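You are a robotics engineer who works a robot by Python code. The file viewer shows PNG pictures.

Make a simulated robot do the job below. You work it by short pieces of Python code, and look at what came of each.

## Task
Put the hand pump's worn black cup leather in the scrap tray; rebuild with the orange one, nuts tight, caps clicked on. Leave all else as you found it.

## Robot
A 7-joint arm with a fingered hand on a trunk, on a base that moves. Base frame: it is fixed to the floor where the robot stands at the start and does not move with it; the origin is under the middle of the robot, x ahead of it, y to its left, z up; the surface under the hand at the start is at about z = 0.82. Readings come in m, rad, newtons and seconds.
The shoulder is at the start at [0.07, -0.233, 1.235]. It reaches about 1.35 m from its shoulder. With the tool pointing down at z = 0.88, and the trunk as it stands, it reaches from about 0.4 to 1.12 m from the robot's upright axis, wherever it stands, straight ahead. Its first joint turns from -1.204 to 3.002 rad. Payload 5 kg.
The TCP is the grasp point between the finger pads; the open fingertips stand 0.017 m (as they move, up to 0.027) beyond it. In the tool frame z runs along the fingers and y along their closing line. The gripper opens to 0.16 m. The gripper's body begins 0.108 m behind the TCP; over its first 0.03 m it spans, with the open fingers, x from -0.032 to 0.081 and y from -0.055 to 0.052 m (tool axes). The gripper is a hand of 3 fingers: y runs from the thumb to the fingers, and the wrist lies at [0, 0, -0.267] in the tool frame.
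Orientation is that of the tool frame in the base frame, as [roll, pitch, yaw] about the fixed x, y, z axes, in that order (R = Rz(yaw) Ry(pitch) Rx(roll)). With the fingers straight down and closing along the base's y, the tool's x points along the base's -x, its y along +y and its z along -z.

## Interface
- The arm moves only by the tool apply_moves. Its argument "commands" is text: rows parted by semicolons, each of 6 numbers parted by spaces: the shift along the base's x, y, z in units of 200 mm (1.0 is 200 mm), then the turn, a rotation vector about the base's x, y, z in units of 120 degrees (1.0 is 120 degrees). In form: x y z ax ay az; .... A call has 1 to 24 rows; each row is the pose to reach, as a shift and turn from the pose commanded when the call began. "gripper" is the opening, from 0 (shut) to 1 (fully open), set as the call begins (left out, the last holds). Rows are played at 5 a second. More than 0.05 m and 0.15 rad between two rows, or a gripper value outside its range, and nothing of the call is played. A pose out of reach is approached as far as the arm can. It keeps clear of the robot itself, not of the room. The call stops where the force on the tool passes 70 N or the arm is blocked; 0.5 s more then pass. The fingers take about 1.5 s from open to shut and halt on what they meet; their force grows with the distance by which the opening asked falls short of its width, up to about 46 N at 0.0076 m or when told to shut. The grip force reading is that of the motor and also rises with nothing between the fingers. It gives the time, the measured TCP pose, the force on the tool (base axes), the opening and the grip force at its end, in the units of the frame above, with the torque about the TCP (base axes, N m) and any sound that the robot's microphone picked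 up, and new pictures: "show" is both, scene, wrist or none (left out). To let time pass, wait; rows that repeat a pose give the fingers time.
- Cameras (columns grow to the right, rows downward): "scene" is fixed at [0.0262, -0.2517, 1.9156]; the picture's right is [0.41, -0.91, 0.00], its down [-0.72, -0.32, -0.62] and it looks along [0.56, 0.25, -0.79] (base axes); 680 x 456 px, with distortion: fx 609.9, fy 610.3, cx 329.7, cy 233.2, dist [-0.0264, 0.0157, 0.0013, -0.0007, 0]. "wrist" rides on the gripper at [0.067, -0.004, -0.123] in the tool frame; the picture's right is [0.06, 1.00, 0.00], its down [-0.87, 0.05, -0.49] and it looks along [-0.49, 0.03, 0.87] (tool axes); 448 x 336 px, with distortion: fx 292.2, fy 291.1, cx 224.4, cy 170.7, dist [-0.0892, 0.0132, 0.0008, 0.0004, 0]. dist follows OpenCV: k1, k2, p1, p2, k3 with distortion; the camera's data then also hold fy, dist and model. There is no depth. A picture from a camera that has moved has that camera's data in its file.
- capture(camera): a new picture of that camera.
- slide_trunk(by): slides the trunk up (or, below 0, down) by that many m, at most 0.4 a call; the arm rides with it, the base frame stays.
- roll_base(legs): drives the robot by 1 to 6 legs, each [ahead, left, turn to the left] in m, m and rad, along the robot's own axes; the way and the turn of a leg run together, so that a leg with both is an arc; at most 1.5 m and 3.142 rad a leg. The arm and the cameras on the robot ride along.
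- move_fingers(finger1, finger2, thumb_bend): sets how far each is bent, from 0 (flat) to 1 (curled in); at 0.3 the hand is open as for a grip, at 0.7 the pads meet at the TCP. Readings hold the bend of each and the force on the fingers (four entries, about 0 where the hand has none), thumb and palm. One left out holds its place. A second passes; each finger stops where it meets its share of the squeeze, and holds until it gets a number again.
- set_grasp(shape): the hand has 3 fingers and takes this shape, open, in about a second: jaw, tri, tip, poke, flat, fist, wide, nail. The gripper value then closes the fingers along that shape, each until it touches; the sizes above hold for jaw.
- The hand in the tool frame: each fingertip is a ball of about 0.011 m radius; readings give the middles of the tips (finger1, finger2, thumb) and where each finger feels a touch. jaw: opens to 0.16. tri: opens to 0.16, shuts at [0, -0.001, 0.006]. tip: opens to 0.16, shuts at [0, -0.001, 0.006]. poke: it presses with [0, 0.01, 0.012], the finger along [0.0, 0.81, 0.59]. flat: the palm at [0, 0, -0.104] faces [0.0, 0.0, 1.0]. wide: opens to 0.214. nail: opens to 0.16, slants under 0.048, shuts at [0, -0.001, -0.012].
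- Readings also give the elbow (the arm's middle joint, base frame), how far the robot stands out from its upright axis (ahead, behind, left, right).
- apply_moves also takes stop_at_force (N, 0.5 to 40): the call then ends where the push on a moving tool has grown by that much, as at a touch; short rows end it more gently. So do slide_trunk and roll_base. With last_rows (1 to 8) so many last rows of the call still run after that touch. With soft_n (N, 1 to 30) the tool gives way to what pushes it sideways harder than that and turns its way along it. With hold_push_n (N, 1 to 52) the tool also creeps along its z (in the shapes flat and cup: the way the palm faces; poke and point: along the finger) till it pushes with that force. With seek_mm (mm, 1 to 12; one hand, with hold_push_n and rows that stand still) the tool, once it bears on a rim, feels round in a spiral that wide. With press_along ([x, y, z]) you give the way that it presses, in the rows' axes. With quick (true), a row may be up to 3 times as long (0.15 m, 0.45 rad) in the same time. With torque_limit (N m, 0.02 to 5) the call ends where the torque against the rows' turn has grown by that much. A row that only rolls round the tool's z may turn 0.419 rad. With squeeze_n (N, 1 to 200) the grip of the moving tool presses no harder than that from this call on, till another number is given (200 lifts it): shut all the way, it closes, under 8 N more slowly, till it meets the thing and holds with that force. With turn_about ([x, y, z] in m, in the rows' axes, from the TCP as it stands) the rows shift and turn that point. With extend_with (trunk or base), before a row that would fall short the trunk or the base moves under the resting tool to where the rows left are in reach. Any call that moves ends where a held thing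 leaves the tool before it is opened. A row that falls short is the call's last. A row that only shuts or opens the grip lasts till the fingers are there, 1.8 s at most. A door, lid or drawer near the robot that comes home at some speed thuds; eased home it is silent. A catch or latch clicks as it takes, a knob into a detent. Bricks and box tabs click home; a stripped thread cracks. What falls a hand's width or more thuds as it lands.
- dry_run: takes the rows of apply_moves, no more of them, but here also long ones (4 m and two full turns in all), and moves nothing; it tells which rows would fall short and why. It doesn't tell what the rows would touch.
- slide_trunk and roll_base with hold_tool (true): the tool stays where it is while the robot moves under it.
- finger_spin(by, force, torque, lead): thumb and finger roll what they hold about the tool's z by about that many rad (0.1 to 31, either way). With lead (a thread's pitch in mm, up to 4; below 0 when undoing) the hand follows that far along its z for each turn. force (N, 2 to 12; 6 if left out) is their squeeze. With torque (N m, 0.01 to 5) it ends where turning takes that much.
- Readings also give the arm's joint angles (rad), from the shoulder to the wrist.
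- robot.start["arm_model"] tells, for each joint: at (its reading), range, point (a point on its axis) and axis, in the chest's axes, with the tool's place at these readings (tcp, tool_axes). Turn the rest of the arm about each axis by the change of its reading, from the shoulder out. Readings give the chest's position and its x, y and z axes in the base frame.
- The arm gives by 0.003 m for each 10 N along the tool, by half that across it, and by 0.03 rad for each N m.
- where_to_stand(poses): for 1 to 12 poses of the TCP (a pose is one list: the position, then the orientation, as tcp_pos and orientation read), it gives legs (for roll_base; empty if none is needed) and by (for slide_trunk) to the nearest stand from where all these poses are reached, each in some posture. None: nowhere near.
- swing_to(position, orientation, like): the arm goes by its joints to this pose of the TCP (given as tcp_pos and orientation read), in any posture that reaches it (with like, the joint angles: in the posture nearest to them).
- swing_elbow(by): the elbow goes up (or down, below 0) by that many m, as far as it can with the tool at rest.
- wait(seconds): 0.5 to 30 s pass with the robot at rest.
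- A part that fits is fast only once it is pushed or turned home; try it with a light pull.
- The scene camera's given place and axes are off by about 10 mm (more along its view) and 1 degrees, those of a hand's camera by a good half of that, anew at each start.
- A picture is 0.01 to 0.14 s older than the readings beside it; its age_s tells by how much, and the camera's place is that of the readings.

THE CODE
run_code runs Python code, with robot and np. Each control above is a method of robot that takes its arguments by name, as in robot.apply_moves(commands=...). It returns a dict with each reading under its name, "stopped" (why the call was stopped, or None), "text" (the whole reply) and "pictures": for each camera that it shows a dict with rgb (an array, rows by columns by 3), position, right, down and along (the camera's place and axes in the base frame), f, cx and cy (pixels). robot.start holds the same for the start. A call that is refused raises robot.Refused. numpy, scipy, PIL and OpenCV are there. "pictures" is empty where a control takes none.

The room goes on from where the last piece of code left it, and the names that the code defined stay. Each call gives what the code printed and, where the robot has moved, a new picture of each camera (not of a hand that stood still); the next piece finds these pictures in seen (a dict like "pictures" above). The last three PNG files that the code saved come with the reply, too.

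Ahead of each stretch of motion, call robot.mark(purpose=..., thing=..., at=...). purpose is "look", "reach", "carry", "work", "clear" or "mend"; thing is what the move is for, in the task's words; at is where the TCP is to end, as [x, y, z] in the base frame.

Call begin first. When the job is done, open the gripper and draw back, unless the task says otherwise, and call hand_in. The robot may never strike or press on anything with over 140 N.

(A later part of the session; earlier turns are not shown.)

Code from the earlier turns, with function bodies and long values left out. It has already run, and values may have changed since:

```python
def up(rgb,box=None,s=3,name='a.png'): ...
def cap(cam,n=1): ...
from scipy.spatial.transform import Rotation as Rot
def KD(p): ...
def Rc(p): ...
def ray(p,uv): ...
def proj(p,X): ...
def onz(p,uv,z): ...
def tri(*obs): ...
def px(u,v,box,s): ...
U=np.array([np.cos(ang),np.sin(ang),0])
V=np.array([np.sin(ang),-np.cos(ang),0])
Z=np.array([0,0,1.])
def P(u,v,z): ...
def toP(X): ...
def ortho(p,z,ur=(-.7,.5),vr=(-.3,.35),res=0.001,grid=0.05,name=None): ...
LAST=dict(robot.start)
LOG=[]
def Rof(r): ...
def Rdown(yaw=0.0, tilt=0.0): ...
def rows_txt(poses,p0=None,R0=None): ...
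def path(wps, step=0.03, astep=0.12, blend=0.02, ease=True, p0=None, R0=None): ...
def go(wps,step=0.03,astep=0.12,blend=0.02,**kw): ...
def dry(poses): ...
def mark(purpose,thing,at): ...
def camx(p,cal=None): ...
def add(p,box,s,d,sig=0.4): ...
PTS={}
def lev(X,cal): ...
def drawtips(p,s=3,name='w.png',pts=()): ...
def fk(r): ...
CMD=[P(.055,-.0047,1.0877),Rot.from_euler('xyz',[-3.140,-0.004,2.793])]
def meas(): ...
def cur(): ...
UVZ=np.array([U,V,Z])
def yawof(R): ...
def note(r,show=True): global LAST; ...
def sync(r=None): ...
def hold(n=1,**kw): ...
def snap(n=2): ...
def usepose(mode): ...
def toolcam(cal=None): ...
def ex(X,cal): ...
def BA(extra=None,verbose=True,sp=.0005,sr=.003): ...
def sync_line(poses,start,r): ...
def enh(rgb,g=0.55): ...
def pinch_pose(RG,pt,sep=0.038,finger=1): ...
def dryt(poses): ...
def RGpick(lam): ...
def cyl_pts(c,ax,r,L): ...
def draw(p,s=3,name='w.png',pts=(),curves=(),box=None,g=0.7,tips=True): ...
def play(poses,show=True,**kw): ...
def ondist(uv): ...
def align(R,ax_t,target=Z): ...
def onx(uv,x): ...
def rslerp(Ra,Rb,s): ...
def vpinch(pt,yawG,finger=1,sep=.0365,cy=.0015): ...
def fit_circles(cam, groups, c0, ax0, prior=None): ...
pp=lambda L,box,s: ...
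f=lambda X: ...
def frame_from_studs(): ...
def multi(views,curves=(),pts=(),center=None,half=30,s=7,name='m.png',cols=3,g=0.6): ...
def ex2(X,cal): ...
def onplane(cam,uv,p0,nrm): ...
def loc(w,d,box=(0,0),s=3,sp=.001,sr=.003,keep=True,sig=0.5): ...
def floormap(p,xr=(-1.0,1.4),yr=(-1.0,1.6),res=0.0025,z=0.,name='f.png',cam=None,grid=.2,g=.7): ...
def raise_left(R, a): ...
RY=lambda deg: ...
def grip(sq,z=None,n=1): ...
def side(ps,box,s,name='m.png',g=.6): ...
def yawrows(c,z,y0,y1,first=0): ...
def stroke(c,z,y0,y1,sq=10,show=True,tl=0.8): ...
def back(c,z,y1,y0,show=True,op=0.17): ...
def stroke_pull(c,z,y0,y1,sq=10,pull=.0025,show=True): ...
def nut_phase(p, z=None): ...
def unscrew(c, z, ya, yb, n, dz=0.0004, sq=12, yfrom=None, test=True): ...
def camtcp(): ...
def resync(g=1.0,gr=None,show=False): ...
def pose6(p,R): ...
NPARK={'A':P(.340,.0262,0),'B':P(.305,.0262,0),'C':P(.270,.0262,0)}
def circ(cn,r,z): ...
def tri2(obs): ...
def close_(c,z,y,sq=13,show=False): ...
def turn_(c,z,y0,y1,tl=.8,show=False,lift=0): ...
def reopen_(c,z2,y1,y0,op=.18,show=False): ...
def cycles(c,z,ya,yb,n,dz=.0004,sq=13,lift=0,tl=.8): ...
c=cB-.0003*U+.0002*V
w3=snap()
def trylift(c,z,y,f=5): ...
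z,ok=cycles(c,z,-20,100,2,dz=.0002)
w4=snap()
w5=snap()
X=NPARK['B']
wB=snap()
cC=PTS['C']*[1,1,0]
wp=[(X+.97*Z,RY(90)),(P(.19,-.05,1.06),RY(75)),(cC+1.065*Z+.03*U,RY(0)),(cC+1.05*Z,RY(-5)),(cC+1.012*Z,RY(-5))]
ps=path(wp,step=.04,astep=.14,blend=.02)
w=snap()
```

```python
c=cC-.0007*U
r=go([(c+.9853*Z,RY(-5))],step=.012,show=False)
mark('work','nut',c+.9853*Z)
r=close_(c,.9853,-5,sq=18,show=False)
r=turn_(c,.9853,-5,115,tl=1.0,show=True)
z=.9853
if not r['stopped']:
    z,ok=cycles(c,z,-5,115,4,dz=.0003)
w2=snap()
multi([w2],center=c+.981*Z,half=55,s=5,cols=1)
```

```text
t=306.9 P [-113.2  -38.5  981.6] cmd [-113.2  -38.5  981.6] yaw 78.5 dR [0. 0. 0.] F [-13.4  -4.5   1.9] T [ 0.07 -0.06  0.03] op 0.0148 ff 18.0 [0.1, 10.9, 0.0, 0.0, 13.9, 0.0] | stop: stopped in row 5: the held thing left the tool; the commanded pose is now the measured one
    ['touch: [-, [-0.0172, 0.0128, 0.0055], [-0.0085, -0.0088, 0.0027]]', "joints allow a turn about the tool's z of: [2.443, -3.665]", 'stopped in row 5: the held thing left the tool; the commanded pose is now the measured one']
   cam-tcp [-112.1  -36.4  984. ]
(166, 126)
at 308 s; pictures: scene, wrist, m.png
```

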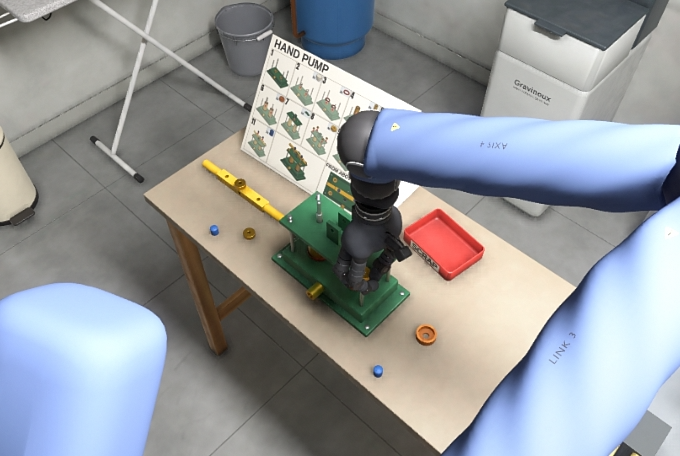

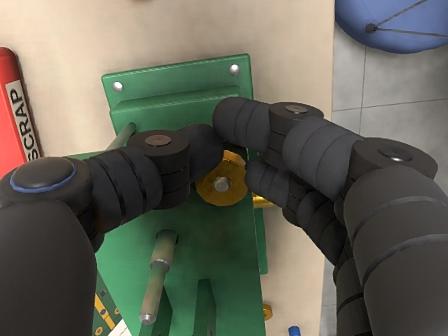

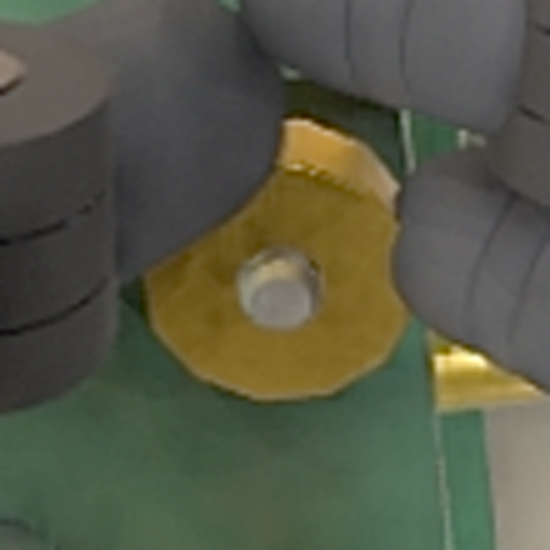

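```python
for l in LOG[-5:]:
    print(l['t'],round(yawof(Rof(l))),(toP(np.array(l['tcp_pos']))*1000).round(1),l['joint angles'],l['elbow'],l['chest position'],l['force'])
print(LAST['text'])
print(robot.start['arm_model'])
```

```text
298.0 91 [228.2 -50.6 839.1] [1.92, -0.195, -2.15, 1.431, -0.974, 0.429, 0.422] [0.5914, -0.0936, 1.4029] [0.006, -0.0013, 1.2326] [-0.4, 0.4, 2.5]
302.8 -5 [ -95.   -33.7 1011.5] [2.112, 0.449, -1.946, 2.075, -1.213, 0.36, 2.026] [0.5229, -0.4471, 1.4904] [0.0061, -0.0035, 1.234] [-0.8, -0.2, 0.0]
303.9 -5 [-95.6 -33.7 983.1] [2.082, 0.445, -1.97, 2.08, -1.192, 0.318, 2.032] [0.531, -0.4445, 1.4759] [0.0063, -0.0035, 1.2341] [-0.3, -0.4, -0.1]
305.2 -5 [-95.6 -34.2 982.8] [2.082, 0.447, -1.97, 2.082, -1.192, 0.316, 2.032] [0.531, -0.4445, 1.4759] [0.0062, -0.0035, 1.2341] [-1.1, -0.9, -0.1]
306.9 78 [-113.2  -38.5  981.6] [2.159, 0.408, -2.073, 2.086, -1.126, 0.379, 0.586] [0.5184, -0.4278, 1.5125] [0.0037, -0.0047, 1.233] [-8.8, -11.1, 1.9]
t: 306.9
tcp_pos: [0.6279, -0.0588, 0.9816]
orientation: [3.128, -0.041, -2.119]
force: [-8.8, -11.1, 1.9]
ft_torque: [-0.03, 0.08, 0.03]
opening: 0.0148
finger_force: 18.0
shape: tip
bend: [0.73, 0.65, 0.67]
finger forces: [0.1, 10.9, 0.0, 0.0, 13.9, 0.0]
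fingertips: [[0.0153, 0.0043, 0.0015], [-0.0147, 0.0198, 0.0058], [0.0002, -0.0128, 0.001]]
touch: [-, [-0.0172, 0.0128, 0.0055], [-0.0085, -0.0088, 0.0027]]
joint angles: [2.159, 0.408, -2.073, 2.086, -1.126, 0.379, 0.586]
elbow: [0.5184, -0.4278, 1.5125]
joints allow a turn about the tool's z of: [2.443, -3.665]
trunk travel left (down, up): [-0.624, 0.316]
robot x, y, heading: [0.0017, 0.0015, -0.003]
stands out: [0.7, 0.28, 0.28, 0.522]
chest position: [0.0037, -0.0047, 1.233]
chest axes: [[1.0, -0.0011, -0.0034], [0.0011, 1.0, 0.0038], [0.0034, -0.0038, 1.0]]
stopped in row 5: the held thing left the tool; the commanded pose is now the measured one
{'at': [2.1382, 0.24278, -1.69035, 1.80694, -1.46084, 0.53599, 1.56067], 'range': [[-1.15192, 2.96706], [-0.40143, 2.56563], [-2.56563, 2.56563], [0.03491, 2.51327], [-1.46608, 1.46608], [-2.00713, 2.00713], [-3.00197, 3.00197]], 'point': [[0.0644, -0.1428, 0.0011], [0.0644, -0.2308, 0.0013], [0.202, -0.2711, 0.0899], [0.5329, -0.3289, 0.2976], [0.5935, 0.0921, 0.276], [0.6422, 0.0914, 0.1954], [0.6427, 0.0912, 0.1404]], 'axis': [[0.0, -1.0, 0.002], [0.5412, -0.0017, -0.8409], [0.8163, -0.2393, 0.5258], [-0.5132, 0.1175, 0.8502], [0.8557, -0.0072, 0.5175], [0.0101, 0.9999, -0.0029], [0.0079, -0.003, -1.0]], 'slides': [False, False, False, False, False, False, False], 'tcp': [0.6443, 0.0906, -0.0713], 'tool_axes': [[-1.0, -0.0001, -0.0079], [-0.0001, 1.0, -0.003], [0.0079, -0.003, -1.0]]}
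at 308 s; pictures: none, as the robot has not moved
```

```python
AM=robot.start['arm_model']
def fk(q,l=None,pts=False):
    l=l or LAST
    P_=[np.array(p) for p in AM['point']]; A_=[np.array(a)/np.linalg.norm(a) for a in AM['axis']]
    t=np.array(AM['tcp']); Rt=np.array(AM['tool_axes']).T
    for i in range(7):
        R=Rot.from_rotvec(A_[i]*(q[i]-AM['at'][i])).as_matrix(); o=P_[i]
        for j in range(i+1,7): P_[j]=o+R@(P_[j]-o); A_[j]=R@A_[j]
        t=o+R@(t-o); Rt=R@Rt
    C=np.array(l['chest axes']).T; o=np.array(l['chest position'])
    if pts: return [o+C@p for p in P_]+[o+C@t]
    return o+C@t,Rot.from_matrix(C@Rt)
for l in LOG[-105:]:
    p,R=fk(l['joint angles'],l)
    print(l['t'],round(yawof(Rof(l))),(toP(np.array(l['tcp_pos']))*1000).round(1),(toP(p)*1000).round(1),l['joint angles'],l['force'])
```

```text
, 0.342, 0.817] [0.5, -0.2, -0.1]
197.0 -170 [100.5 -37.9 988.9] [101.9 -42.7 992.2] [2.138, 0.066, -2.066, 1.74, -1.026, 0.483, -1.295] [-13.0, 1.7, -3.4]
199.2 -170 [100.1 -36.9 990.1] [100.4 -42.4 992.7] [2.136, 0.07, -2.063, 1.742, -1.028, 0.485, -1.297] [-0.1, -0.3, 0.5]
201.1 65 [103.3 -28.1 989.2] [103.4 -34.8 993.6] [1.955, 0.12, -1.824, 1.679, -1.332, 0.358, 0.757] [-0.6, -0.5, -0.8]
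201.6 66 [102.6 -34.6 987.5] [102.2 -40.  989.3] [1.972, 0.12, -1.852, 1.695, -1.292, 0.372, 0.763] [-0.6, 0.1, 0.0]
203.0 66 [100.5 -33.  987. ] [101.6 -37.1 990.8] [1.972, 0.122, -1.852, 1.696, -1.292, 0.372, 0.761] [1.8, -1.9, 0.4]
203.7 86 [100.6 -33.5 987.6] [102.4 -37.1 991.4] [2.049, 0.094, -1.951, 1.707, -1.183, 0.431, 0.443] [3.7, -1.8, -0.3]
204.4 127 [100.9 -33.8 987.8] [102.3 -37.2 991.3] [2.11, 0.066, -2.032, 1.717, -1.091, 0.476, -0.225] [3.2, -0.2, 0.2]
205.5 -173 [102.4 -34.5 987.5] [102.4 -38.9 989.7] [2.206, 0.017, -2.161, 1.745, -0.916, 0.524, -1.201] [2.0, 1.2, 0.0]
206.6 -174 [101.6 -34.  992.8] [101.1 -37.9 995.5] [2.211, 0.023, -2.157, 1.745, -0.92, 0.531, -1.199] [0.4, 2.2, -1.7]
208.1 -174 [ 101.   -34.3 1008.1] [ 101.1  -38.9 1010.5] [2.229, 0.024, -2.149, 1.742, -0.93, 0.552, -1.204] [0.2, 0.3, -0.1]
211.8 90 [340.5  25.3 867.9] [341.9  21.1 871.7] [1.789, -0.4, -2.117, 0.822, -1.225, 0.576, 0.037] [0.7, 0.0, -1.0]
213.2 90 [341.9  25.2 857.7] [342.7  23.5 862.8] [1.761, -0.4, -2.098, 0.801, -1.244, 0.543, 0.014] [0.0, -0.6, -0.3]
215.3 90 [340.3  25.4 857.3] [341.   23.1 863.4] [1.763, -0.394, -2.093, 0.813, -1.243, 0.536, 0.019] [-0.2, -0.3, -0.3]
220.0 -19 [ 101.7   44.  1010.2] [ 102.6   39.9 1014.8] [2.042, 0.113, -1.979, 1.555, -1.216, 0.476, 2.121] [1.0, -0.5, -0.8]
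220.9 -19 [101.1  47.  985.3] [103.3  41.6 990.4] [2.011, 0.113, -1.984, 1.557, -1.204, 0.443, 2.124] [-0.7, -0.1, 0.3]
222.3 -19 [101.2  46.8 984.8] [102.2  41.3 988.9] [2.009, 0.115, -1.984, 1.559, -1.204, 0.442, 2.126] [0.1, 0.5, -0.2]
224.1 101 [101.   47.5 985.6] [101.4  42.3 990.1] [2.21, -0.009, -2.307, 1.6, -0.82, 0.625, 0.195] [-5.2, 0.9, 1.1]
226.2 101 [100.6  47.2 985.3] [100.1  42.9 989.8] [2.21, -0.005, -2.306, 1.604, -0.819, 0.621, 0.197] [0.0, 0.1, 1.5]
228.0 -20 [101.5  47.2 985.1] [103.9  42.1 989.5] [1.998, 0.12, -1.963, 1.557, -1.225, 0.426, 2.126] [-0.4, -0.5, 0.4]
229.4 -20 [101.7  47.5 984.5] [103.6  41.7 989.4] [1.998, 0.122, -1.963, 1.559, -1.223, 0.426, 2.122] [0.7, -0.4, 0.6]
231.2 100 [102.   46.4 985.2] [101.5  41.3 987.8] [2.19, 0.007, -2.274, 1.599, -0.862, 0.609, 0.178] [0.4, 1.1, -0.5]
232.6 100 [101.9  46.9 985.1] [101.3  41.9 987.9] [2.19, 0.007, -2.274, 1.599, -0.864, 0.607, 0.182] [0.8, 0.9, 0.4]
234.7 -20 [101.2  46.8 985.1] [101.5  41.1 988.4] [1.986, 0.124, -1.944, 1.555, -1.246, 0.414, 2.115] [-0.5, 0.0, 0.0]
235.9 -20 [101.2  46.4 985.3] [101.4  40.6 988.4] [1.986, 0.126, -1.944, 1.557, -1.244, 0.414, 2.114] [1.8, 1.0, -0.2]
237.7 101 [101.6  46.2 985.9] [101.8  41.7 989.4] [2.18, 0.014, -2.257, 1.592, -0.888, 0.607, 0.164] [-2.6, 0.4, 0.2]
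238.9 100 [102.   46.  986.3] [103.2  41.9 989.9] [2.18, 0.014, -2.255, 1.592, -0.888, 0.604, 0.169] [-1.1, 0.0, -0.6]
240.8 -20 [101.6  46.1 986.1] [101.   41.6 989.4] [1.981, 0.124, -1.939, 1.555, -1.255, 0.407, 2.115] [0.0, 0.8, 0.4]
242.1 -20 [101.3  46.6 985.4] [102.3  42.  989.8] [1.981, 0.124, -1.939, 1.553, -1.253, 0.408, 2.112] [0.3, 0.5, -0.3]
243.8 100 [101.9  46.5 985.6] [102.5  41.9 989.9] [2.18, 0.016, -2.251, 1.592, -0.895, 0.604, 0.162] [-1.7, 0.9, 0.6]
244.9 100 [100.4  47.5 987.7] [102.9  42.9 990.8] [2.18, 0.016, -2.25, 1.59, -0.897, 0.604, 0.166] [-0.3, 0.5, 0.8]
246.9 -20 [100.4  46.9 987.3] [103.4  41.8 989.8] [1.984, 0.124, -1.941, 1.553, -1.25, 0.414, 2.114] [-0.7, 0.2, -0.2]
248.0 -20 [100.4  46.9 987.5] [102.7  42.7 990. ] [1.984, 0.126, -1.941, 1.553, -1.25, 0.414, 2.11] [0.2, 1.4, -0.7]
250.0 100 [102.3  46.9 986.8] [101.9  41.8 990.5] [2.182, 0.01, -2.255, 1.592, -0.895, 0.604, 0.168] [-0.3, 2.9, 0.7]
251.2 100 [101.8  46.7 986.9] [101.   42.5 990.7] [2.182, 0.01, -2.255, 1.592, -0.897, 0.602, 0.169] [0.6, 0.6, -1.0]
253.0 -20 [100.5  46.2 988.7] [102.1  40.9 991.1] [1.981, 0.127, -1.937, 1.555, -1.253, 0.408, 2.115] [0.1, -0.1, 0.5]
254.3 -19 [100.9  46.  988.2] [102.2  40.8 990.2] [1.981, 0.127, -1.939, 1.555, -1.251, 0.41, 2.11] [0.5, 0.9, 0.5]
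256.0 101 [101.8  46.5 986.4] [101.8  41.3 990.6] [2.175, 0.017, -2.244, 1.587, -0.908, 0.604, 0.152] [-2.4, -2.4, 1.0]
257.4 100 [102.   46.9 986.4] [101.5  41.9 989.6] [2.173, 0.019, -2.243, 1.588, -0.908, 0.6, 0.157] [-0.1, -0.1, 0.2]
259.3 -20 [102.   46.9 986.7] [102.1  40.9 990.5] [1.983, 0.127, -1.937, 1.557, -1.251, 0.407, 2.117] [0.5, -0.2, 1.3]
260.7 -20 [102.   46.5 986.1] [101.6  41.3 989.7] [1.983, 0.127, -1.939, 1.557, -1.25, 0.407, 2.112] [0.2, 0.2, 0.1]
262.4 101 [101.7  46.4 986.6] [100.9  41.5 991.8] [2.175, 0.019, -2.241, 1.59, -0.913, 0.599, 0.152] [-1.6, 0.4, 0.3]
263.5 100 [101.5  46.5 986.8] [100.4  42.  991.3] [2.173, 0.023, -2.238, 1.592, -0.915, 0.595, 0.157] [-0.2, 1.1, -0.4]
264.7 100 [101.2  47.3 987.8] [101.5  42.6 993. ] [2.175, 0.021, -2.238, 1.59, -0.915, 0.595, 0.157] [-0.1, 0.4, 0.7]
266.4 -20 [101.7  47.5 987.7] [102.8  43.  991.1] [1.977, 0.127, -1.929, 1.55, -1.264, 0.407, 2.112] [0.3, -0.3, 0.0]
268.3 -20 [101.9  46.7 986.6] [101.6  42.3 989.8] [1.977, 0.129, -1.929, 1.553, -1.262, 0.405, 2.107] [0.9, 3.0, 0.2]
269.9 100 [100.9  45.8 988.2] [101.6  40.8 991.8] [2.192, 0.01, -2.271, 1.595, -0.867, 0.614, 0.175] [-3.2, 1.1, 0.8]
271.1 100 [101.1  47.2 988. ] [101.5  40.9 992.4] [2.194, 0.007, -2.271, 1.595, -0.871, 0.614, 0.175] [0.5, 0.1, 0.0]
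272.9 -20 [101.1  46.9 988.1] [102.5  41.8 992.6] [1.995, 0.124, -1.951, 1.557, -1.239, 0.421, 2.122] [-0.9, 0.2, -0.8]
274.2 -20 [101.2  47.2 987.7] [101.3  41.6 991.1] [1.995, 0.124, -1.953, 1.559, -1.239, 0.421, 2.121] [-0.1, 0.4, 0.3]
276.0 101 [101.9  46.3 988.2] [102.4  42.3 991.8] [2.192, 0.009, -2.265, 1.595, -0.878, 0.609, 0.168] [2.5, 2.2, 0.7]
277.2 101 [101.4  47.2 990.2] [102.   41.6 992.1] [2.192, 0.009, -2.264, 1.595, -0.881, 0.611, 0.164] [1.1, 1.8, 0.5]
278.5 100 [100.8  47.1 989.9] [102.1  42.  992.3] [2.19, 0.01, -2.262, 1.593, -0.883, 0.611, 0.171] [-0.2, 0.4, -0.3]
280.4 -20 [100.7  46.3 987.6] [100.7  42.1 990.7] [1.991, 0.127, -1.948, 1.559, -1.239, 0.419, 2.121] [-0.2, -0.7, 0.8]
281.7 -20 [101.5  46.  987.1] [ 99.4  42.  990.2] [1.991, 0.127, -1.95, 1.559, -1.239, 0.421, 2.115] [-1.4, -1.8, 0.3]
283.4 101 [100.3  46.8 986.3] [100.3  42.6 990.7] [2.185, 0.012, -2.257, 1.592, -0.892, 0.607, 0.155] [2.5, 0.9, 0.2]
284.6 100 [100.9  45.7 987.3] [100.5  41.2 990.8] [2.183, 0.014, -2.253, 1.593, -0.894, 0.606, 0.166] [-0.2, -0.6, -0.3]
286.4 -20 [100.3  45.7 987.6] [100.3  42.3 991.8] [1.984, 0.129, -1.939, 1.557, -1.251, 0.412, 2.115] [-0.6, 0.2, 0.0]
287.5 -20 [100.6  45.9 987.4] [100.8  42.3 991.6] [1.984, 0.129, -1.939, 1.557, -1.25, 0.412, 2.112] [0.4, 0.7, -0.4]
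289.2 101 [100.5  45.8 987.5] [100.9  42.2 990.7] [2.18, 0.017, -2.248, 1.597, -0.901, 0.595, 0.159] [0.8, 2.3, 0.1]
290.3 100 [100.5  47.4 994.1] [100.8  42.8 996.6] [2.185, 0.019, -2.243, 1.595, -0.908, 0.6, 0.162] [1.1, 0.4, -0.6]
293.4 91 [227.8 -51.1 846.5] [229.  -57.  850.1] [1.941, -0.201, -2.164, 1.44, -0.951, 0.452, 0.436] [1.2, 0.5, -0.3]
295.1 91 [228.  -50.8 838.6] [227.8 -54.3 841.5] [1.918, -0.195, -2.15, 1.431, -0.974, 0.431, 0.422] [0.1, -1.0, 0.6]
298.0 91 [228.2 -50.6 839.1] [228.1 -53.2 842.8] [1.92, -0.195, -2.15, 1.431, -0.974, 0.429, 0.422] [-0.4, 0.4, 2.5]
302.8 -5 [ -95.   -33.7 1011.5] [ -93.4  -39.  1015.3] [2.112, 0.449, -1.946, 2.075, -1.213, 0.36, 2.026] [-0.8, -0.2, 0.0]
303.9 -5 [-95.6 -33.7 983.1] [-94.8 -37.9 987.9] [2.082, 0.445, -1.97, 2.08, -1.192, 0.318, 2.032] [-0.3, -0.4, -0.1]
305.2 -5 [-95.6 -34.2 982.8] [-95.7 -37.9 987.7] [2.082, 0.447, -1.97, 2.082, -1.192, 0.316, 2.032] [-1.1, -0.9, -0.1]
306.9 78 [-113.2  -38.5  981.6] [-112.1  -43.4  987.2] [2.159, 0.408, -2.073, 2.086, -1.126, 0.379, 0.586] [-8.8, -11.1, 1.9]
at 308 s; pictures: none, as the robot has not moved
```

```python
def yawrows(c,z,y0,y1,first=0,mx=15.1):
    n=int(np.ceil(abs(y1-y0)/mx))
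    if n>=5:
        wv=np.ones(n+1); wv[0]=.5; wv[-1]=.5
    else: wv=np.ones(max(n,1))
    t=np.cumsum(wv)/wv.sum()
    return [(c+z*Z,RY(y0))]*first+[(c+z*Z,RY(y0+(y1-y0)*k)) for k in t]
mark('mend','nut',c+.986*Z)
r=play([cur()],gripper=0.24,show=True)
r=go([(c+.9868*Z,RY(78))],step=.008)
r=play(yawrows(c,.9868,78,-5),gripper=0.2)
w=snap(); w['tcp'],w['R']=w['cmd']
draw(w,3,'w.png',[PTS[k] for k in ('A','B','C','D')],[circ(cC,.014,.981)])
print(LAST['joint angles'])
```

```text
t=310.0 P [-116.2  -39.5  983.4] cmd [-113.2  -38.5  981.6] yaw 80.0 dR [0.009 0.004 0.027] F [-0.6  0.1 -0.1] T [-0.01 -0.01  0.  ] op 0.0398 ff 0.1 [0.1, 0.0, 0.0, 0.1, 0.1, 0.1] | stop: None
    ['mean force: [-3.0, -0.87, 0.88]', "joints allow a turn about the tool's z of: [2.443, -3.665]"]
t=311.1 P [-108.3  -34.4  982.5] cmd [-96.1 -33.6 986.8] yaw 75.7 dR [ 0.012 -0.031 -0.04 ] F [-41.9 -12.5  -4.1] T [ 0.39 -0.78 -1.49] op 0.0379 ff 0.1 [0.1, 0.1, 0.0, 0.0, 42.2, 0.0] | stop: None
    ['touch: [-, -, [-0.0069, -0.0333, 0.0181]]', "joints allow a turn about the tool's z of: [2.443, -3.665]"]
t=312.9 P [-94.9 -31.5 988.5] cmd [-96.1 -33.6 986.8] yaw -4.9 dR [-0.003 -0.001  0.001] F [ 0.  -0.5  0. ] T [ 0.01 -0.01 -0.01] op 0.032 ff 0.1 [0.0, 0.0, 0.0, 0.0, 0.0, 0.0] | stop: None
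    ["joints allow a turn about the tool's z of: [0.873, -5.061]"]
   cam-tcp [-94.2 -29.5 988.5]
[2.082, 0.433, -1.958, 2.068, -1.215, 0.321, 2.033]
at 313 s; pictures: scene, wrist, w.png
```

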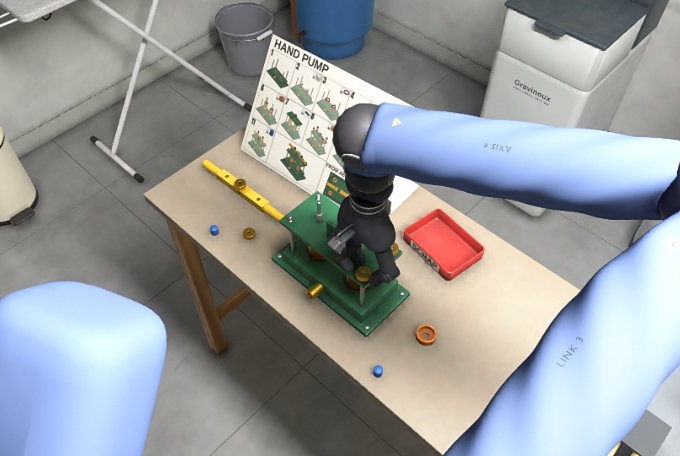

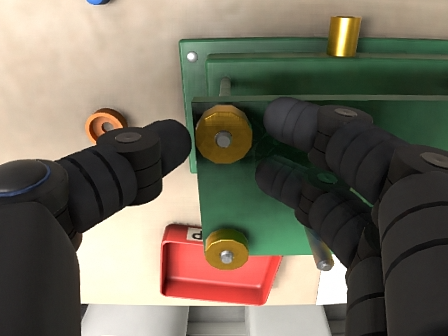

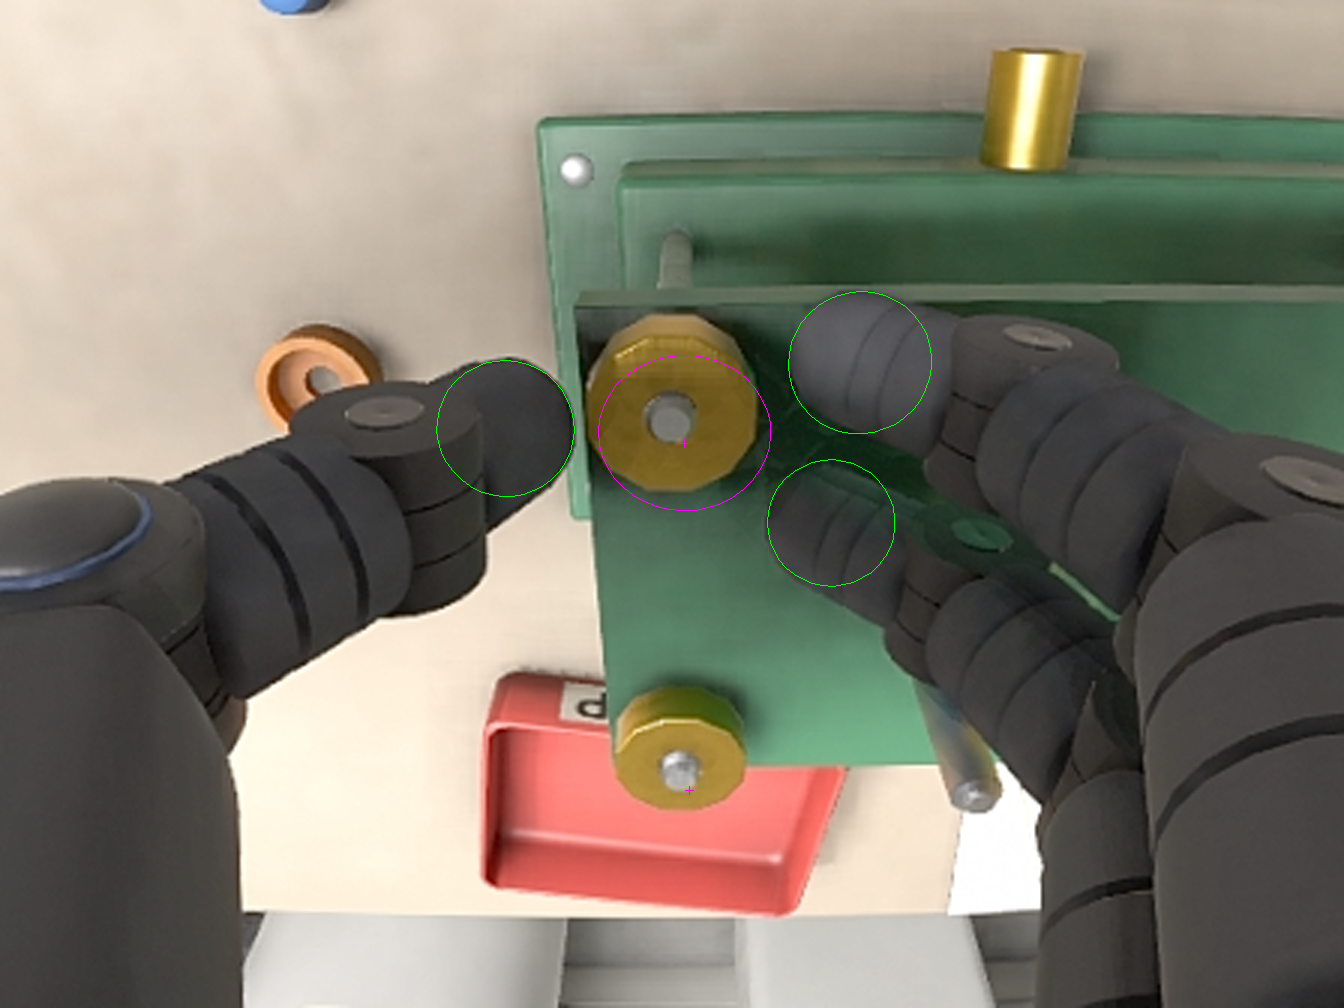

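```python
print({k:(toP(v)*1000).round(1) for k,v in PTS.items()})
d=loc(w,{'C':(671,424),'D':(679,773)},keep=False,sp=.003,sr=.006)
print('meas',(toP(meas()[0])*1000).round(1), 'true',(toP(w['tcp'])*1000).round(1))
draw(w,3,'w.png',[PTS[k] for k in PTS],[circ(cC,.014,.981)])
```

```text
{'A': array([101.4, -33.6, 983.5]), 'B': array([101.5,  47. , 983.5]), 'C': array([-95.4, -33.6, 983.5]), 'D': array([-95.7,  46.7, 983.5]), 'capL': array([  58. ,    6.3, 1029.7]), 'capR': array([ -52.2,    6.4, 1030.1]), 'cup': array([-220.5,   20.1,  836.8]), 'eL': array([  18.5,  -13.6, 1015. ]), 'eR': array([ -12.7,  -13.3, 1015.6]), 'lFL': array([  83.2,   17.2, 1013. ]), 'lFR': array([ -77.3,   18. , 1010.9]), 'lNL': array([  83.2,   -5.5, 1011.3]), 'lNR': array([ -77.4,   -4.3, 1010.2]), 'pNL': array([118.4, -48.6, 967.1]), 'pNR': array([-112.2,  -48.2,  967.1]), 'sNL': array([132. , -49.4, 835. ]), 'sNR': array([-125.9,  -49.1,  834.9]), 'rodL': array([  58.6,    5.8, 1025.8]), 'sFR': array([-125.9,   61.7,  834.4])}
loc d [2.1 2.2 2.6] [-0.0009  0.      0.0005] res px [ 0.  -0.   0.   0.1]
meas [-94.9 -31.5 988.5] true [-94.  -31.5 989.4]
at 313 s; pictures: w.png
```

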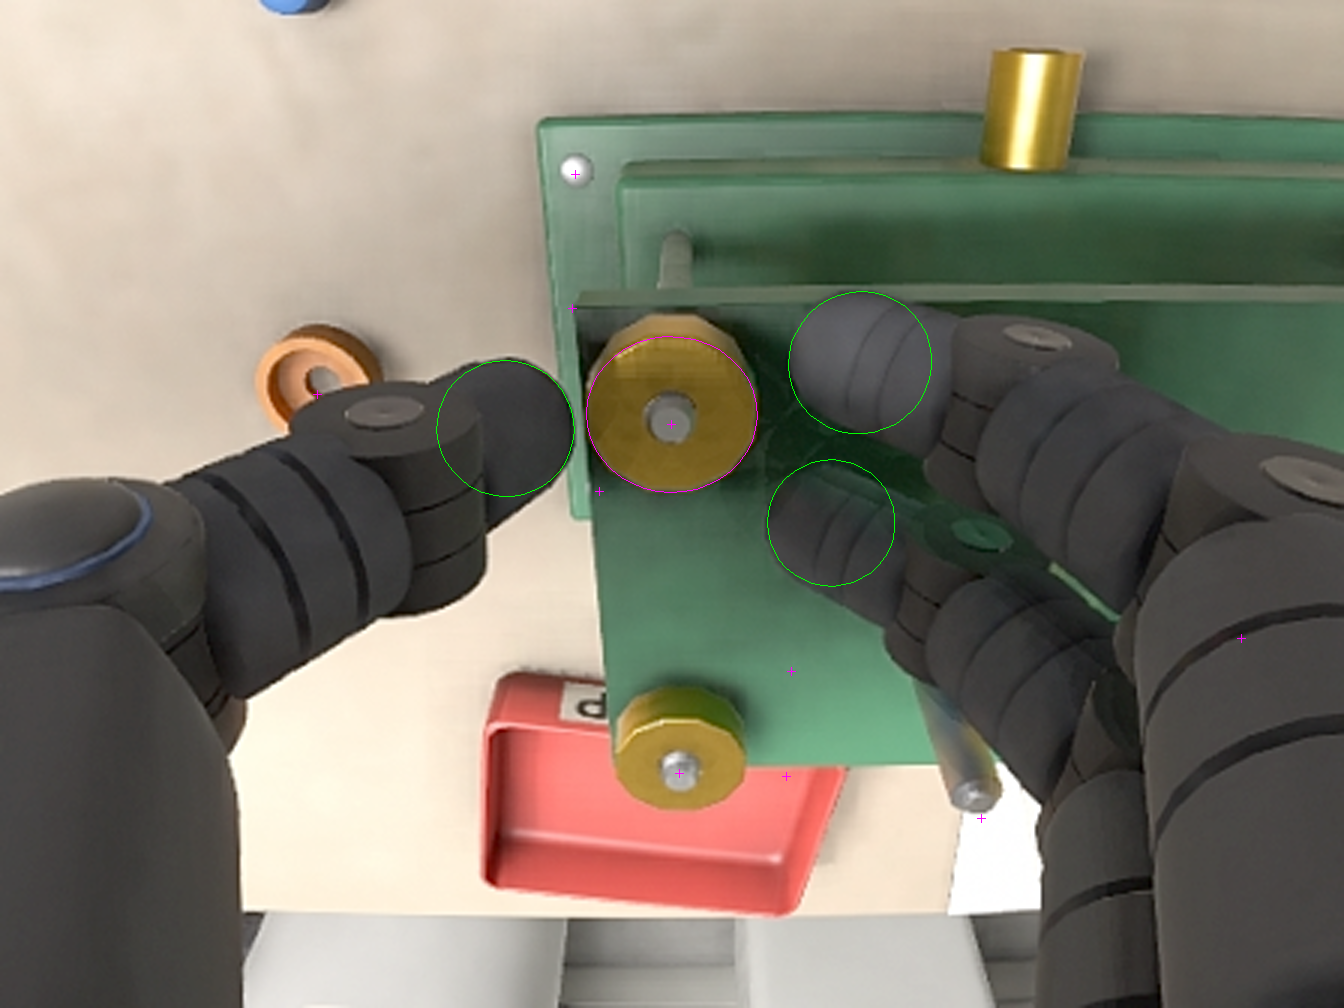

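```python
CMD[0]=CMD[0]+.0018*U+.0022*V+.0021*Z
c=cC.copy(); z=.9868
mark('work','nut',c+z*Z)
r=play([(c+z*Z,RY(-5))],show=False)
r=close_(c,z,-5,sq=16,show=True)
w1=snap()
r=turn_(c,z,-5,115,tl=.8,show=True)
w2=snap()
multi([w1,w2],center=c+.981*Z,half=55,s=5,cols=2)
```

```text
t=314.7 P [-94.1 -33.9 986.6] cmd [-95.4 -33.6 986.8] yaw -4.5 dR [-0.004 -0.001  0.008] F [ 1.  -0.8 -0.9] T [0.02 0.02 0.01] op 0.0176 ff 11.1 [3.3, 3.0, 0.0, 0.0, 5.5, 0.0] | stop: None
    ['mean force: [0.12, 0.13, 0.29]', 'touch: [[0.0082, 0.012, 0.0058], [-0.0098, 0.0082, 0.0061], [0.0014, -0.0123, 0.005]]', "joints allow a turn about the tool's z of: [0.873, -5.061]"]
   cam-tcp [-93.5 -33.1 987.1]
t=316.9 P [-94.2 -34.3 985.5] cmd [-95.4 -33.6 986.8] yaw 115.3 dR [0.003 0.008 0.005] F [1.5 1.7 1.4] T [-0.03  0.   -0.04] op 0.017 ff 15.9 [7.3, 9.9, 0.1, 0.0, 15.0, 0.1] | stop: None
    ['touch: [[0.0085, 0.0098, 0.0061], [-0.0097, 0.0091, 0.0063], [0.001, -0.0125, 0.0045]]', "joints allow a turn about the tool's z of: [2.967, -2.967]"]
   cam-tcp [-93.3 -32.2 986. ]
(168, 90) (171, 88)
at 317 s; pictures: scene, wrist, m.png
```

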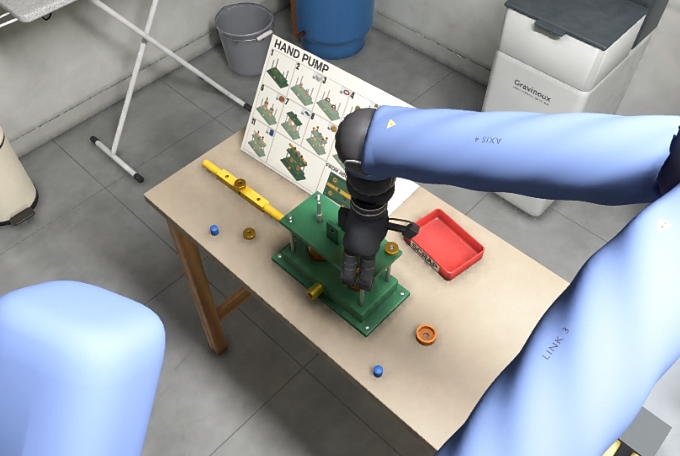

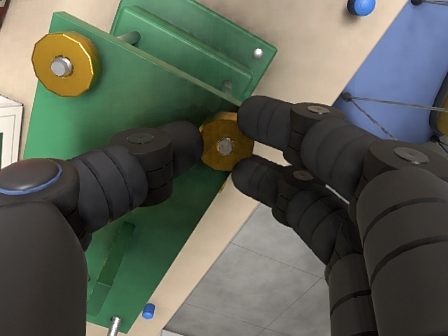

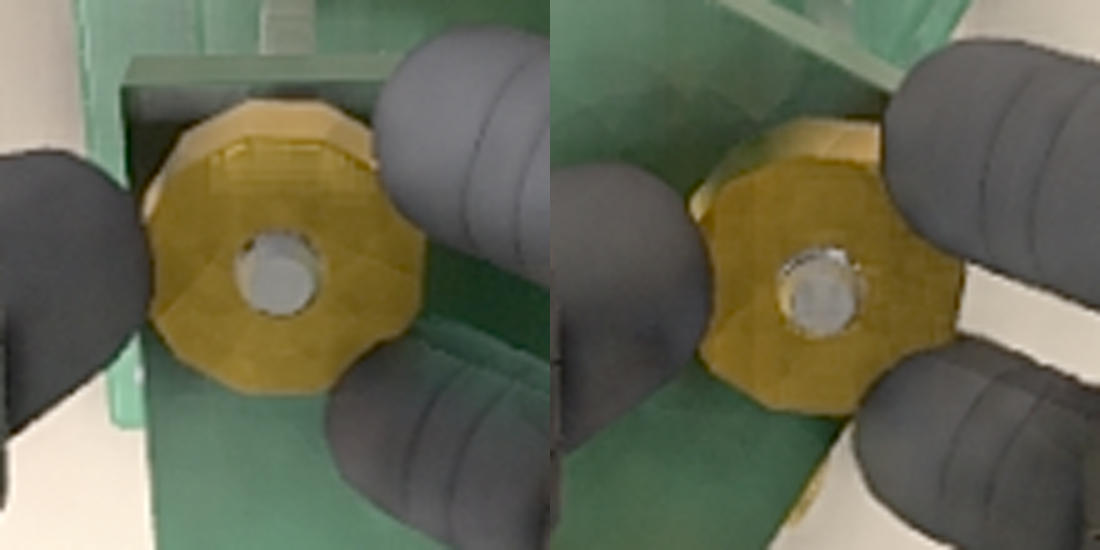

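```python
def bad(r,f=9,e=.005):
    F=np.array(r['force']); return bool(r['stopped']) or np.linalg.norm(F)>f or np.linalg.norm(np.array(r['tcp_pos'])-CMD[0])>e
def cycles(c,z,ya,yb,n,dz=.0004,sq=13,tl=.8):
    for i in range(n):
        z+=dz
        r=reopen_(c,z,yb,ya)
        if bad(r): print('back',r['stopped']); note(r); return z,False
        r=close_(c,z,ya,sq)
        r=turn_(c,z,ya,yb,tl=tl)
        print(i,'z %.1f'%(z*1000),'%.1f'%(r['tcp_pos'][2]*1000),'F',np.round(UVZ@np.array(r['force']),1),'Tz',r['ft_torque'][2],'op',r['opening'],r['finger forces'],'t',r['t'])
        if bad(r): print('turn',r['stopped']); note(r); return z,False
    return z,True
z,ok=cycles(c,.9872,-5,115,9,dz=.00015)
w4=snap()
if ok: r=trylift(c,z,115)
w5=snap()
multi([w2,w4,w5],center=c+.981*Z,half=55,s=4,cols=3)
```

```text
0 z 987.3 987.1 F [ 4.3 -2.  -0.2] Tz -0.03 op 0.0177 [5.0, 7.9, 0.0, 0.1, 10.8, 0.1] t 324.4
1 z 987.5 986.3 F [ 1.1 -2.2  0.5] Tz -0.01 op 0.0187 [6.3, 9.3, 0.0, 0.0, 8.5, 0.0] t 332.4
2 z 987.6 986.5 F [ 1.6 -1.4  0.2] Tz -0.02 op 0.0175 [5.5, 7.4, 0.1, 0.0, 9.9, 0.1] t 339.6
3 z 987.8 987.7 F [0.4 4.4 1.8] Tz -0.03 op 0.0175 [7.2, 4.5, 0.1, 0.0, 13.6, 0.0] t 346.6
4 z 987.9 987.1 F [3.6 0.6 0.1] Tz -0.03 op 0.0154 [5.6, 9.2, 0.1, 0.0, 12.6, 0.0] t 354.5
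5 z 988.1 986.5 F [ 4.6  0.3 -1. ] Tz -0.05 op 0.0168 [5.6, 6.3, 0.0, 0.1, 11.6, 0.0] t 361.4
6 z 988.2 987.9 F [ 1.  -1.9  0.8] Tz 0.03 op 0.019 [6.9, 6.9, 0.0, 0.1, 11.0, 0.0] t 368.0
7 z 988.4 988.3 F [ 3.4 -3.   2.2] Tz 0.01 op 0.015 [5.6, 7.8, 0.0, 0.1, 10.8, 0.1] t 375.0
8 z 988.5 986.8 F [ 1.1 -0.4  0.1] Tz 0.01 op 0.0179 [6.7, 5.1, 0.0, 0.0, 10.3, 0.0] t 382.1
   cam-tcp [-93.4 -33.4 988.3]
lift: z 994.5 F [ 2.3  0.4 -0.8] op 0.0176 [6.8, 4.9, 0.1, 0.0, 9.6, 0.0] None
   cam-tcp [-93.1 -32.5 992.6]
(171, 88) (170, 86) (170, 84)
at 383 s; pictures: scene, wrist, m.png
```

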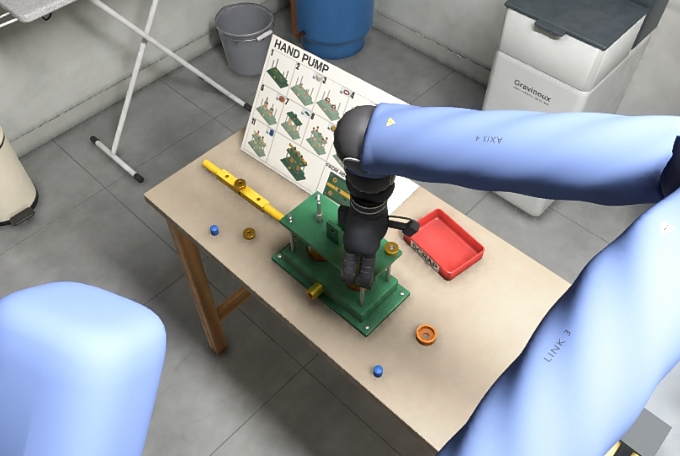

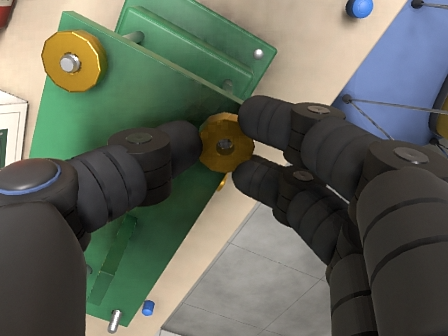

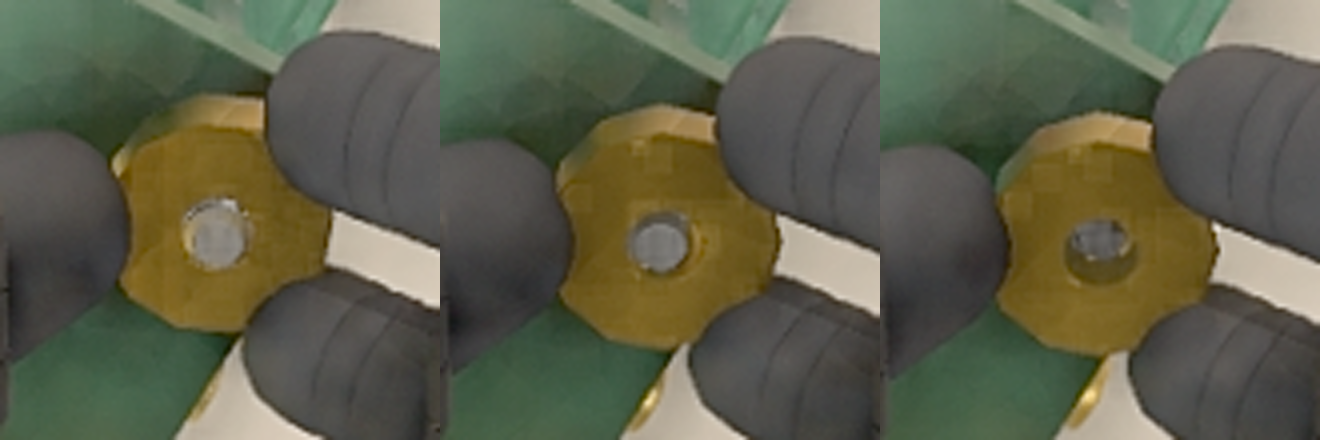

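```python
def park_nut(k,wp,yaw=90):
    X=NPARK[k]
    ps=path(wp+[(X+.93*Z,RY(yaw)),(X+.847*Z,RY(yaw))],step=.03,astep=.14,blend=.012)
    t=dryt(ps[:24]); print(len(ps),t); assert 'every row' in t
    mark('carry','nut',X+.839*Z)
    r=play(ps)
    assert not r['stopped']
    r=play([(X+z*Z,RY(yaw)) for z in (.843,.841,.8395,.838,.8365,.835)],stop_at_force=2.0)
    return r
NPARK['C']=P(-.350,-.060,0); NPARK['D']=P(-.295,-.060,0)
r=park_nut('C',[(c+1.02*Z,RY(115)),(P(-.20,-.045,1.03),RY(102))])
X=NPARK['C']
w=snap(); draw(w,4,'w.png',[X+.82*Z],[circ(X,.014,.834)],(140,70,320,220))
```

```text
15 every row is in reach
t=386.7 P [-349.6  -59.4  846. ] cmd [-350.  -60.  847.] yaw 90.3 dR [-0.003  0.006  0.005] F [-0.2 -0.7  0.1] T [ 0.01  0.04 -0.01] op 0.0176 ff 8.7 [5.8, 3.5, 0.0, 0.1, 7.0, 0.0] | stop: None
    ['touch: [[0.0102, 0.0089, 0.0065], [-0.0104, 0.0086, 0.0054], [-0.0001, -0.0129, 0.0047]]', "joints allow a turn about the tool's z of: [2.793, -3.142]"]
t=388.2 P [-348.8  -59.4  838.6] cmd [-350.   -60.   838.6] yaw 90.3 dR [-0.004  0.006  0.005] F [ 0.4  0.4 -1.4] T [-0.01  0.   -0.02] op 0.0171 ff 8.7 [5.8, 3.3, 0.0, 0.1, 7.3, 0.0] | stop: stopped in row 5: the force on the tool changed by as much as was asked; the commanded pose now lies on the row's line, as far along as the tool got
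    ['touch: [[0.01, 0.0091, 0.0061], [-0.0085, 0.0091, 0.0056], [-0.0003, -0.0123, 0.0046]]', "joints allow a turn about the tool's z of: [2.793, -3.142]", "stopped in row 5: the force on the tool changed by as much as was asked; the commanded pose now lies on the row's line, as far along as the tool got"]
   cam-tcp [-349.   -59.1  839.7]
at 388 s; pictures: scene, wrist, w.png
```

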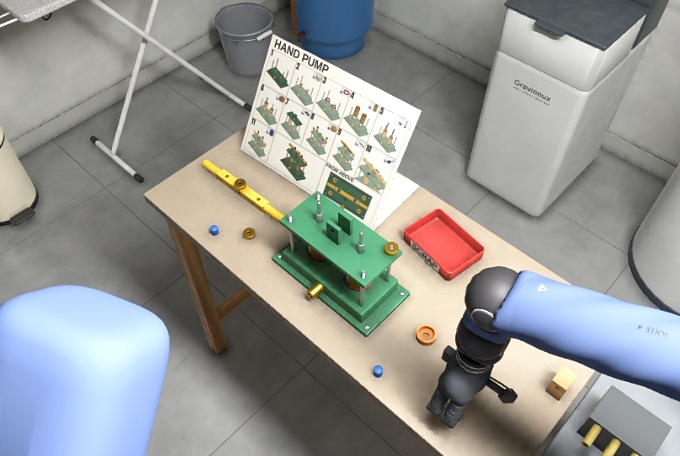

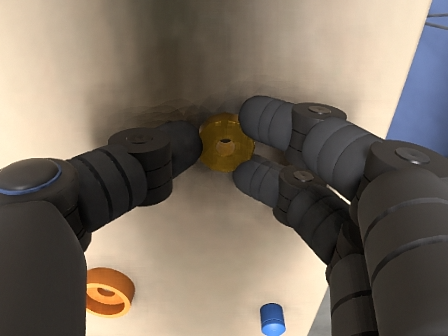

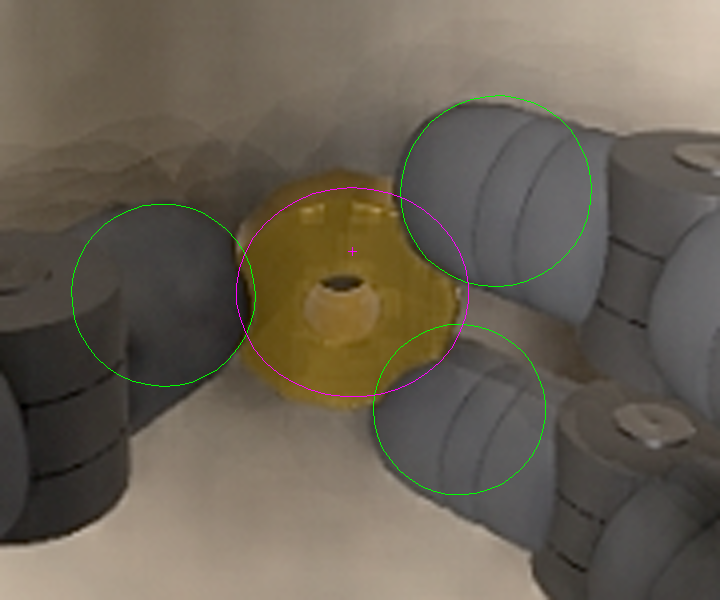

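```python
mark('clear','nut',X+.90*Z)
r=play([(X+.8395*Z,RY(90))],gripper=0.2,show=False)
wC=snap(); wC['tcp'],wC['R']=wC['cmd']
sS=cap('scene',8)
cD=PTS['D']*[1,1,0]
wp=[(X+.92*Z,RY(90)),(P(-.2,.02,1.04),RY(84)),(cD+1.045*Z-.01*U,RY(80)),(cD+1.012*Z,RY(80))]
ps=path(wp,step=.04,astep=.14,blend=.02)
print(len(ps),dryt(ps[:24]))
mark('reach','nut',cD+.987*Z)
r=play(ps)
w=snap(); w['tcp'],w['R']=w['cmd']
draw(w,3,'w.png',[PTS[k] for k in ('A','B','C','D')],[circ(cD,.014,.981)])
draw(wC,4,'b.png',[X+.834*Z],[circ(X,.014,.834)],(140,70,320,220))
```

```text
cam-tcp [-348.   -58.7  840. ]
12 every row is in reach
t=392.2 P [ -93.8   46.1 1011.9] cmd [ -95.7   46.7 1012. ] yaw 80.4 dR [-0.006  0.006  0.008] F [ 0.5 -0.4 -0.2] T [ 0.01  0.02 -0.01] op 0.0327 ff 0.0 [0.0, 0.1, 0.0, 0.0, 0.1, 0.0] | stop: None
    ["joints allow a turn about the tool's z of: [2.618, -3.491]"]
   cam-tcp [ -93.2   48.3 1012.2]
at 392 s; pictures: scene, wrist, w.png, b.png
```

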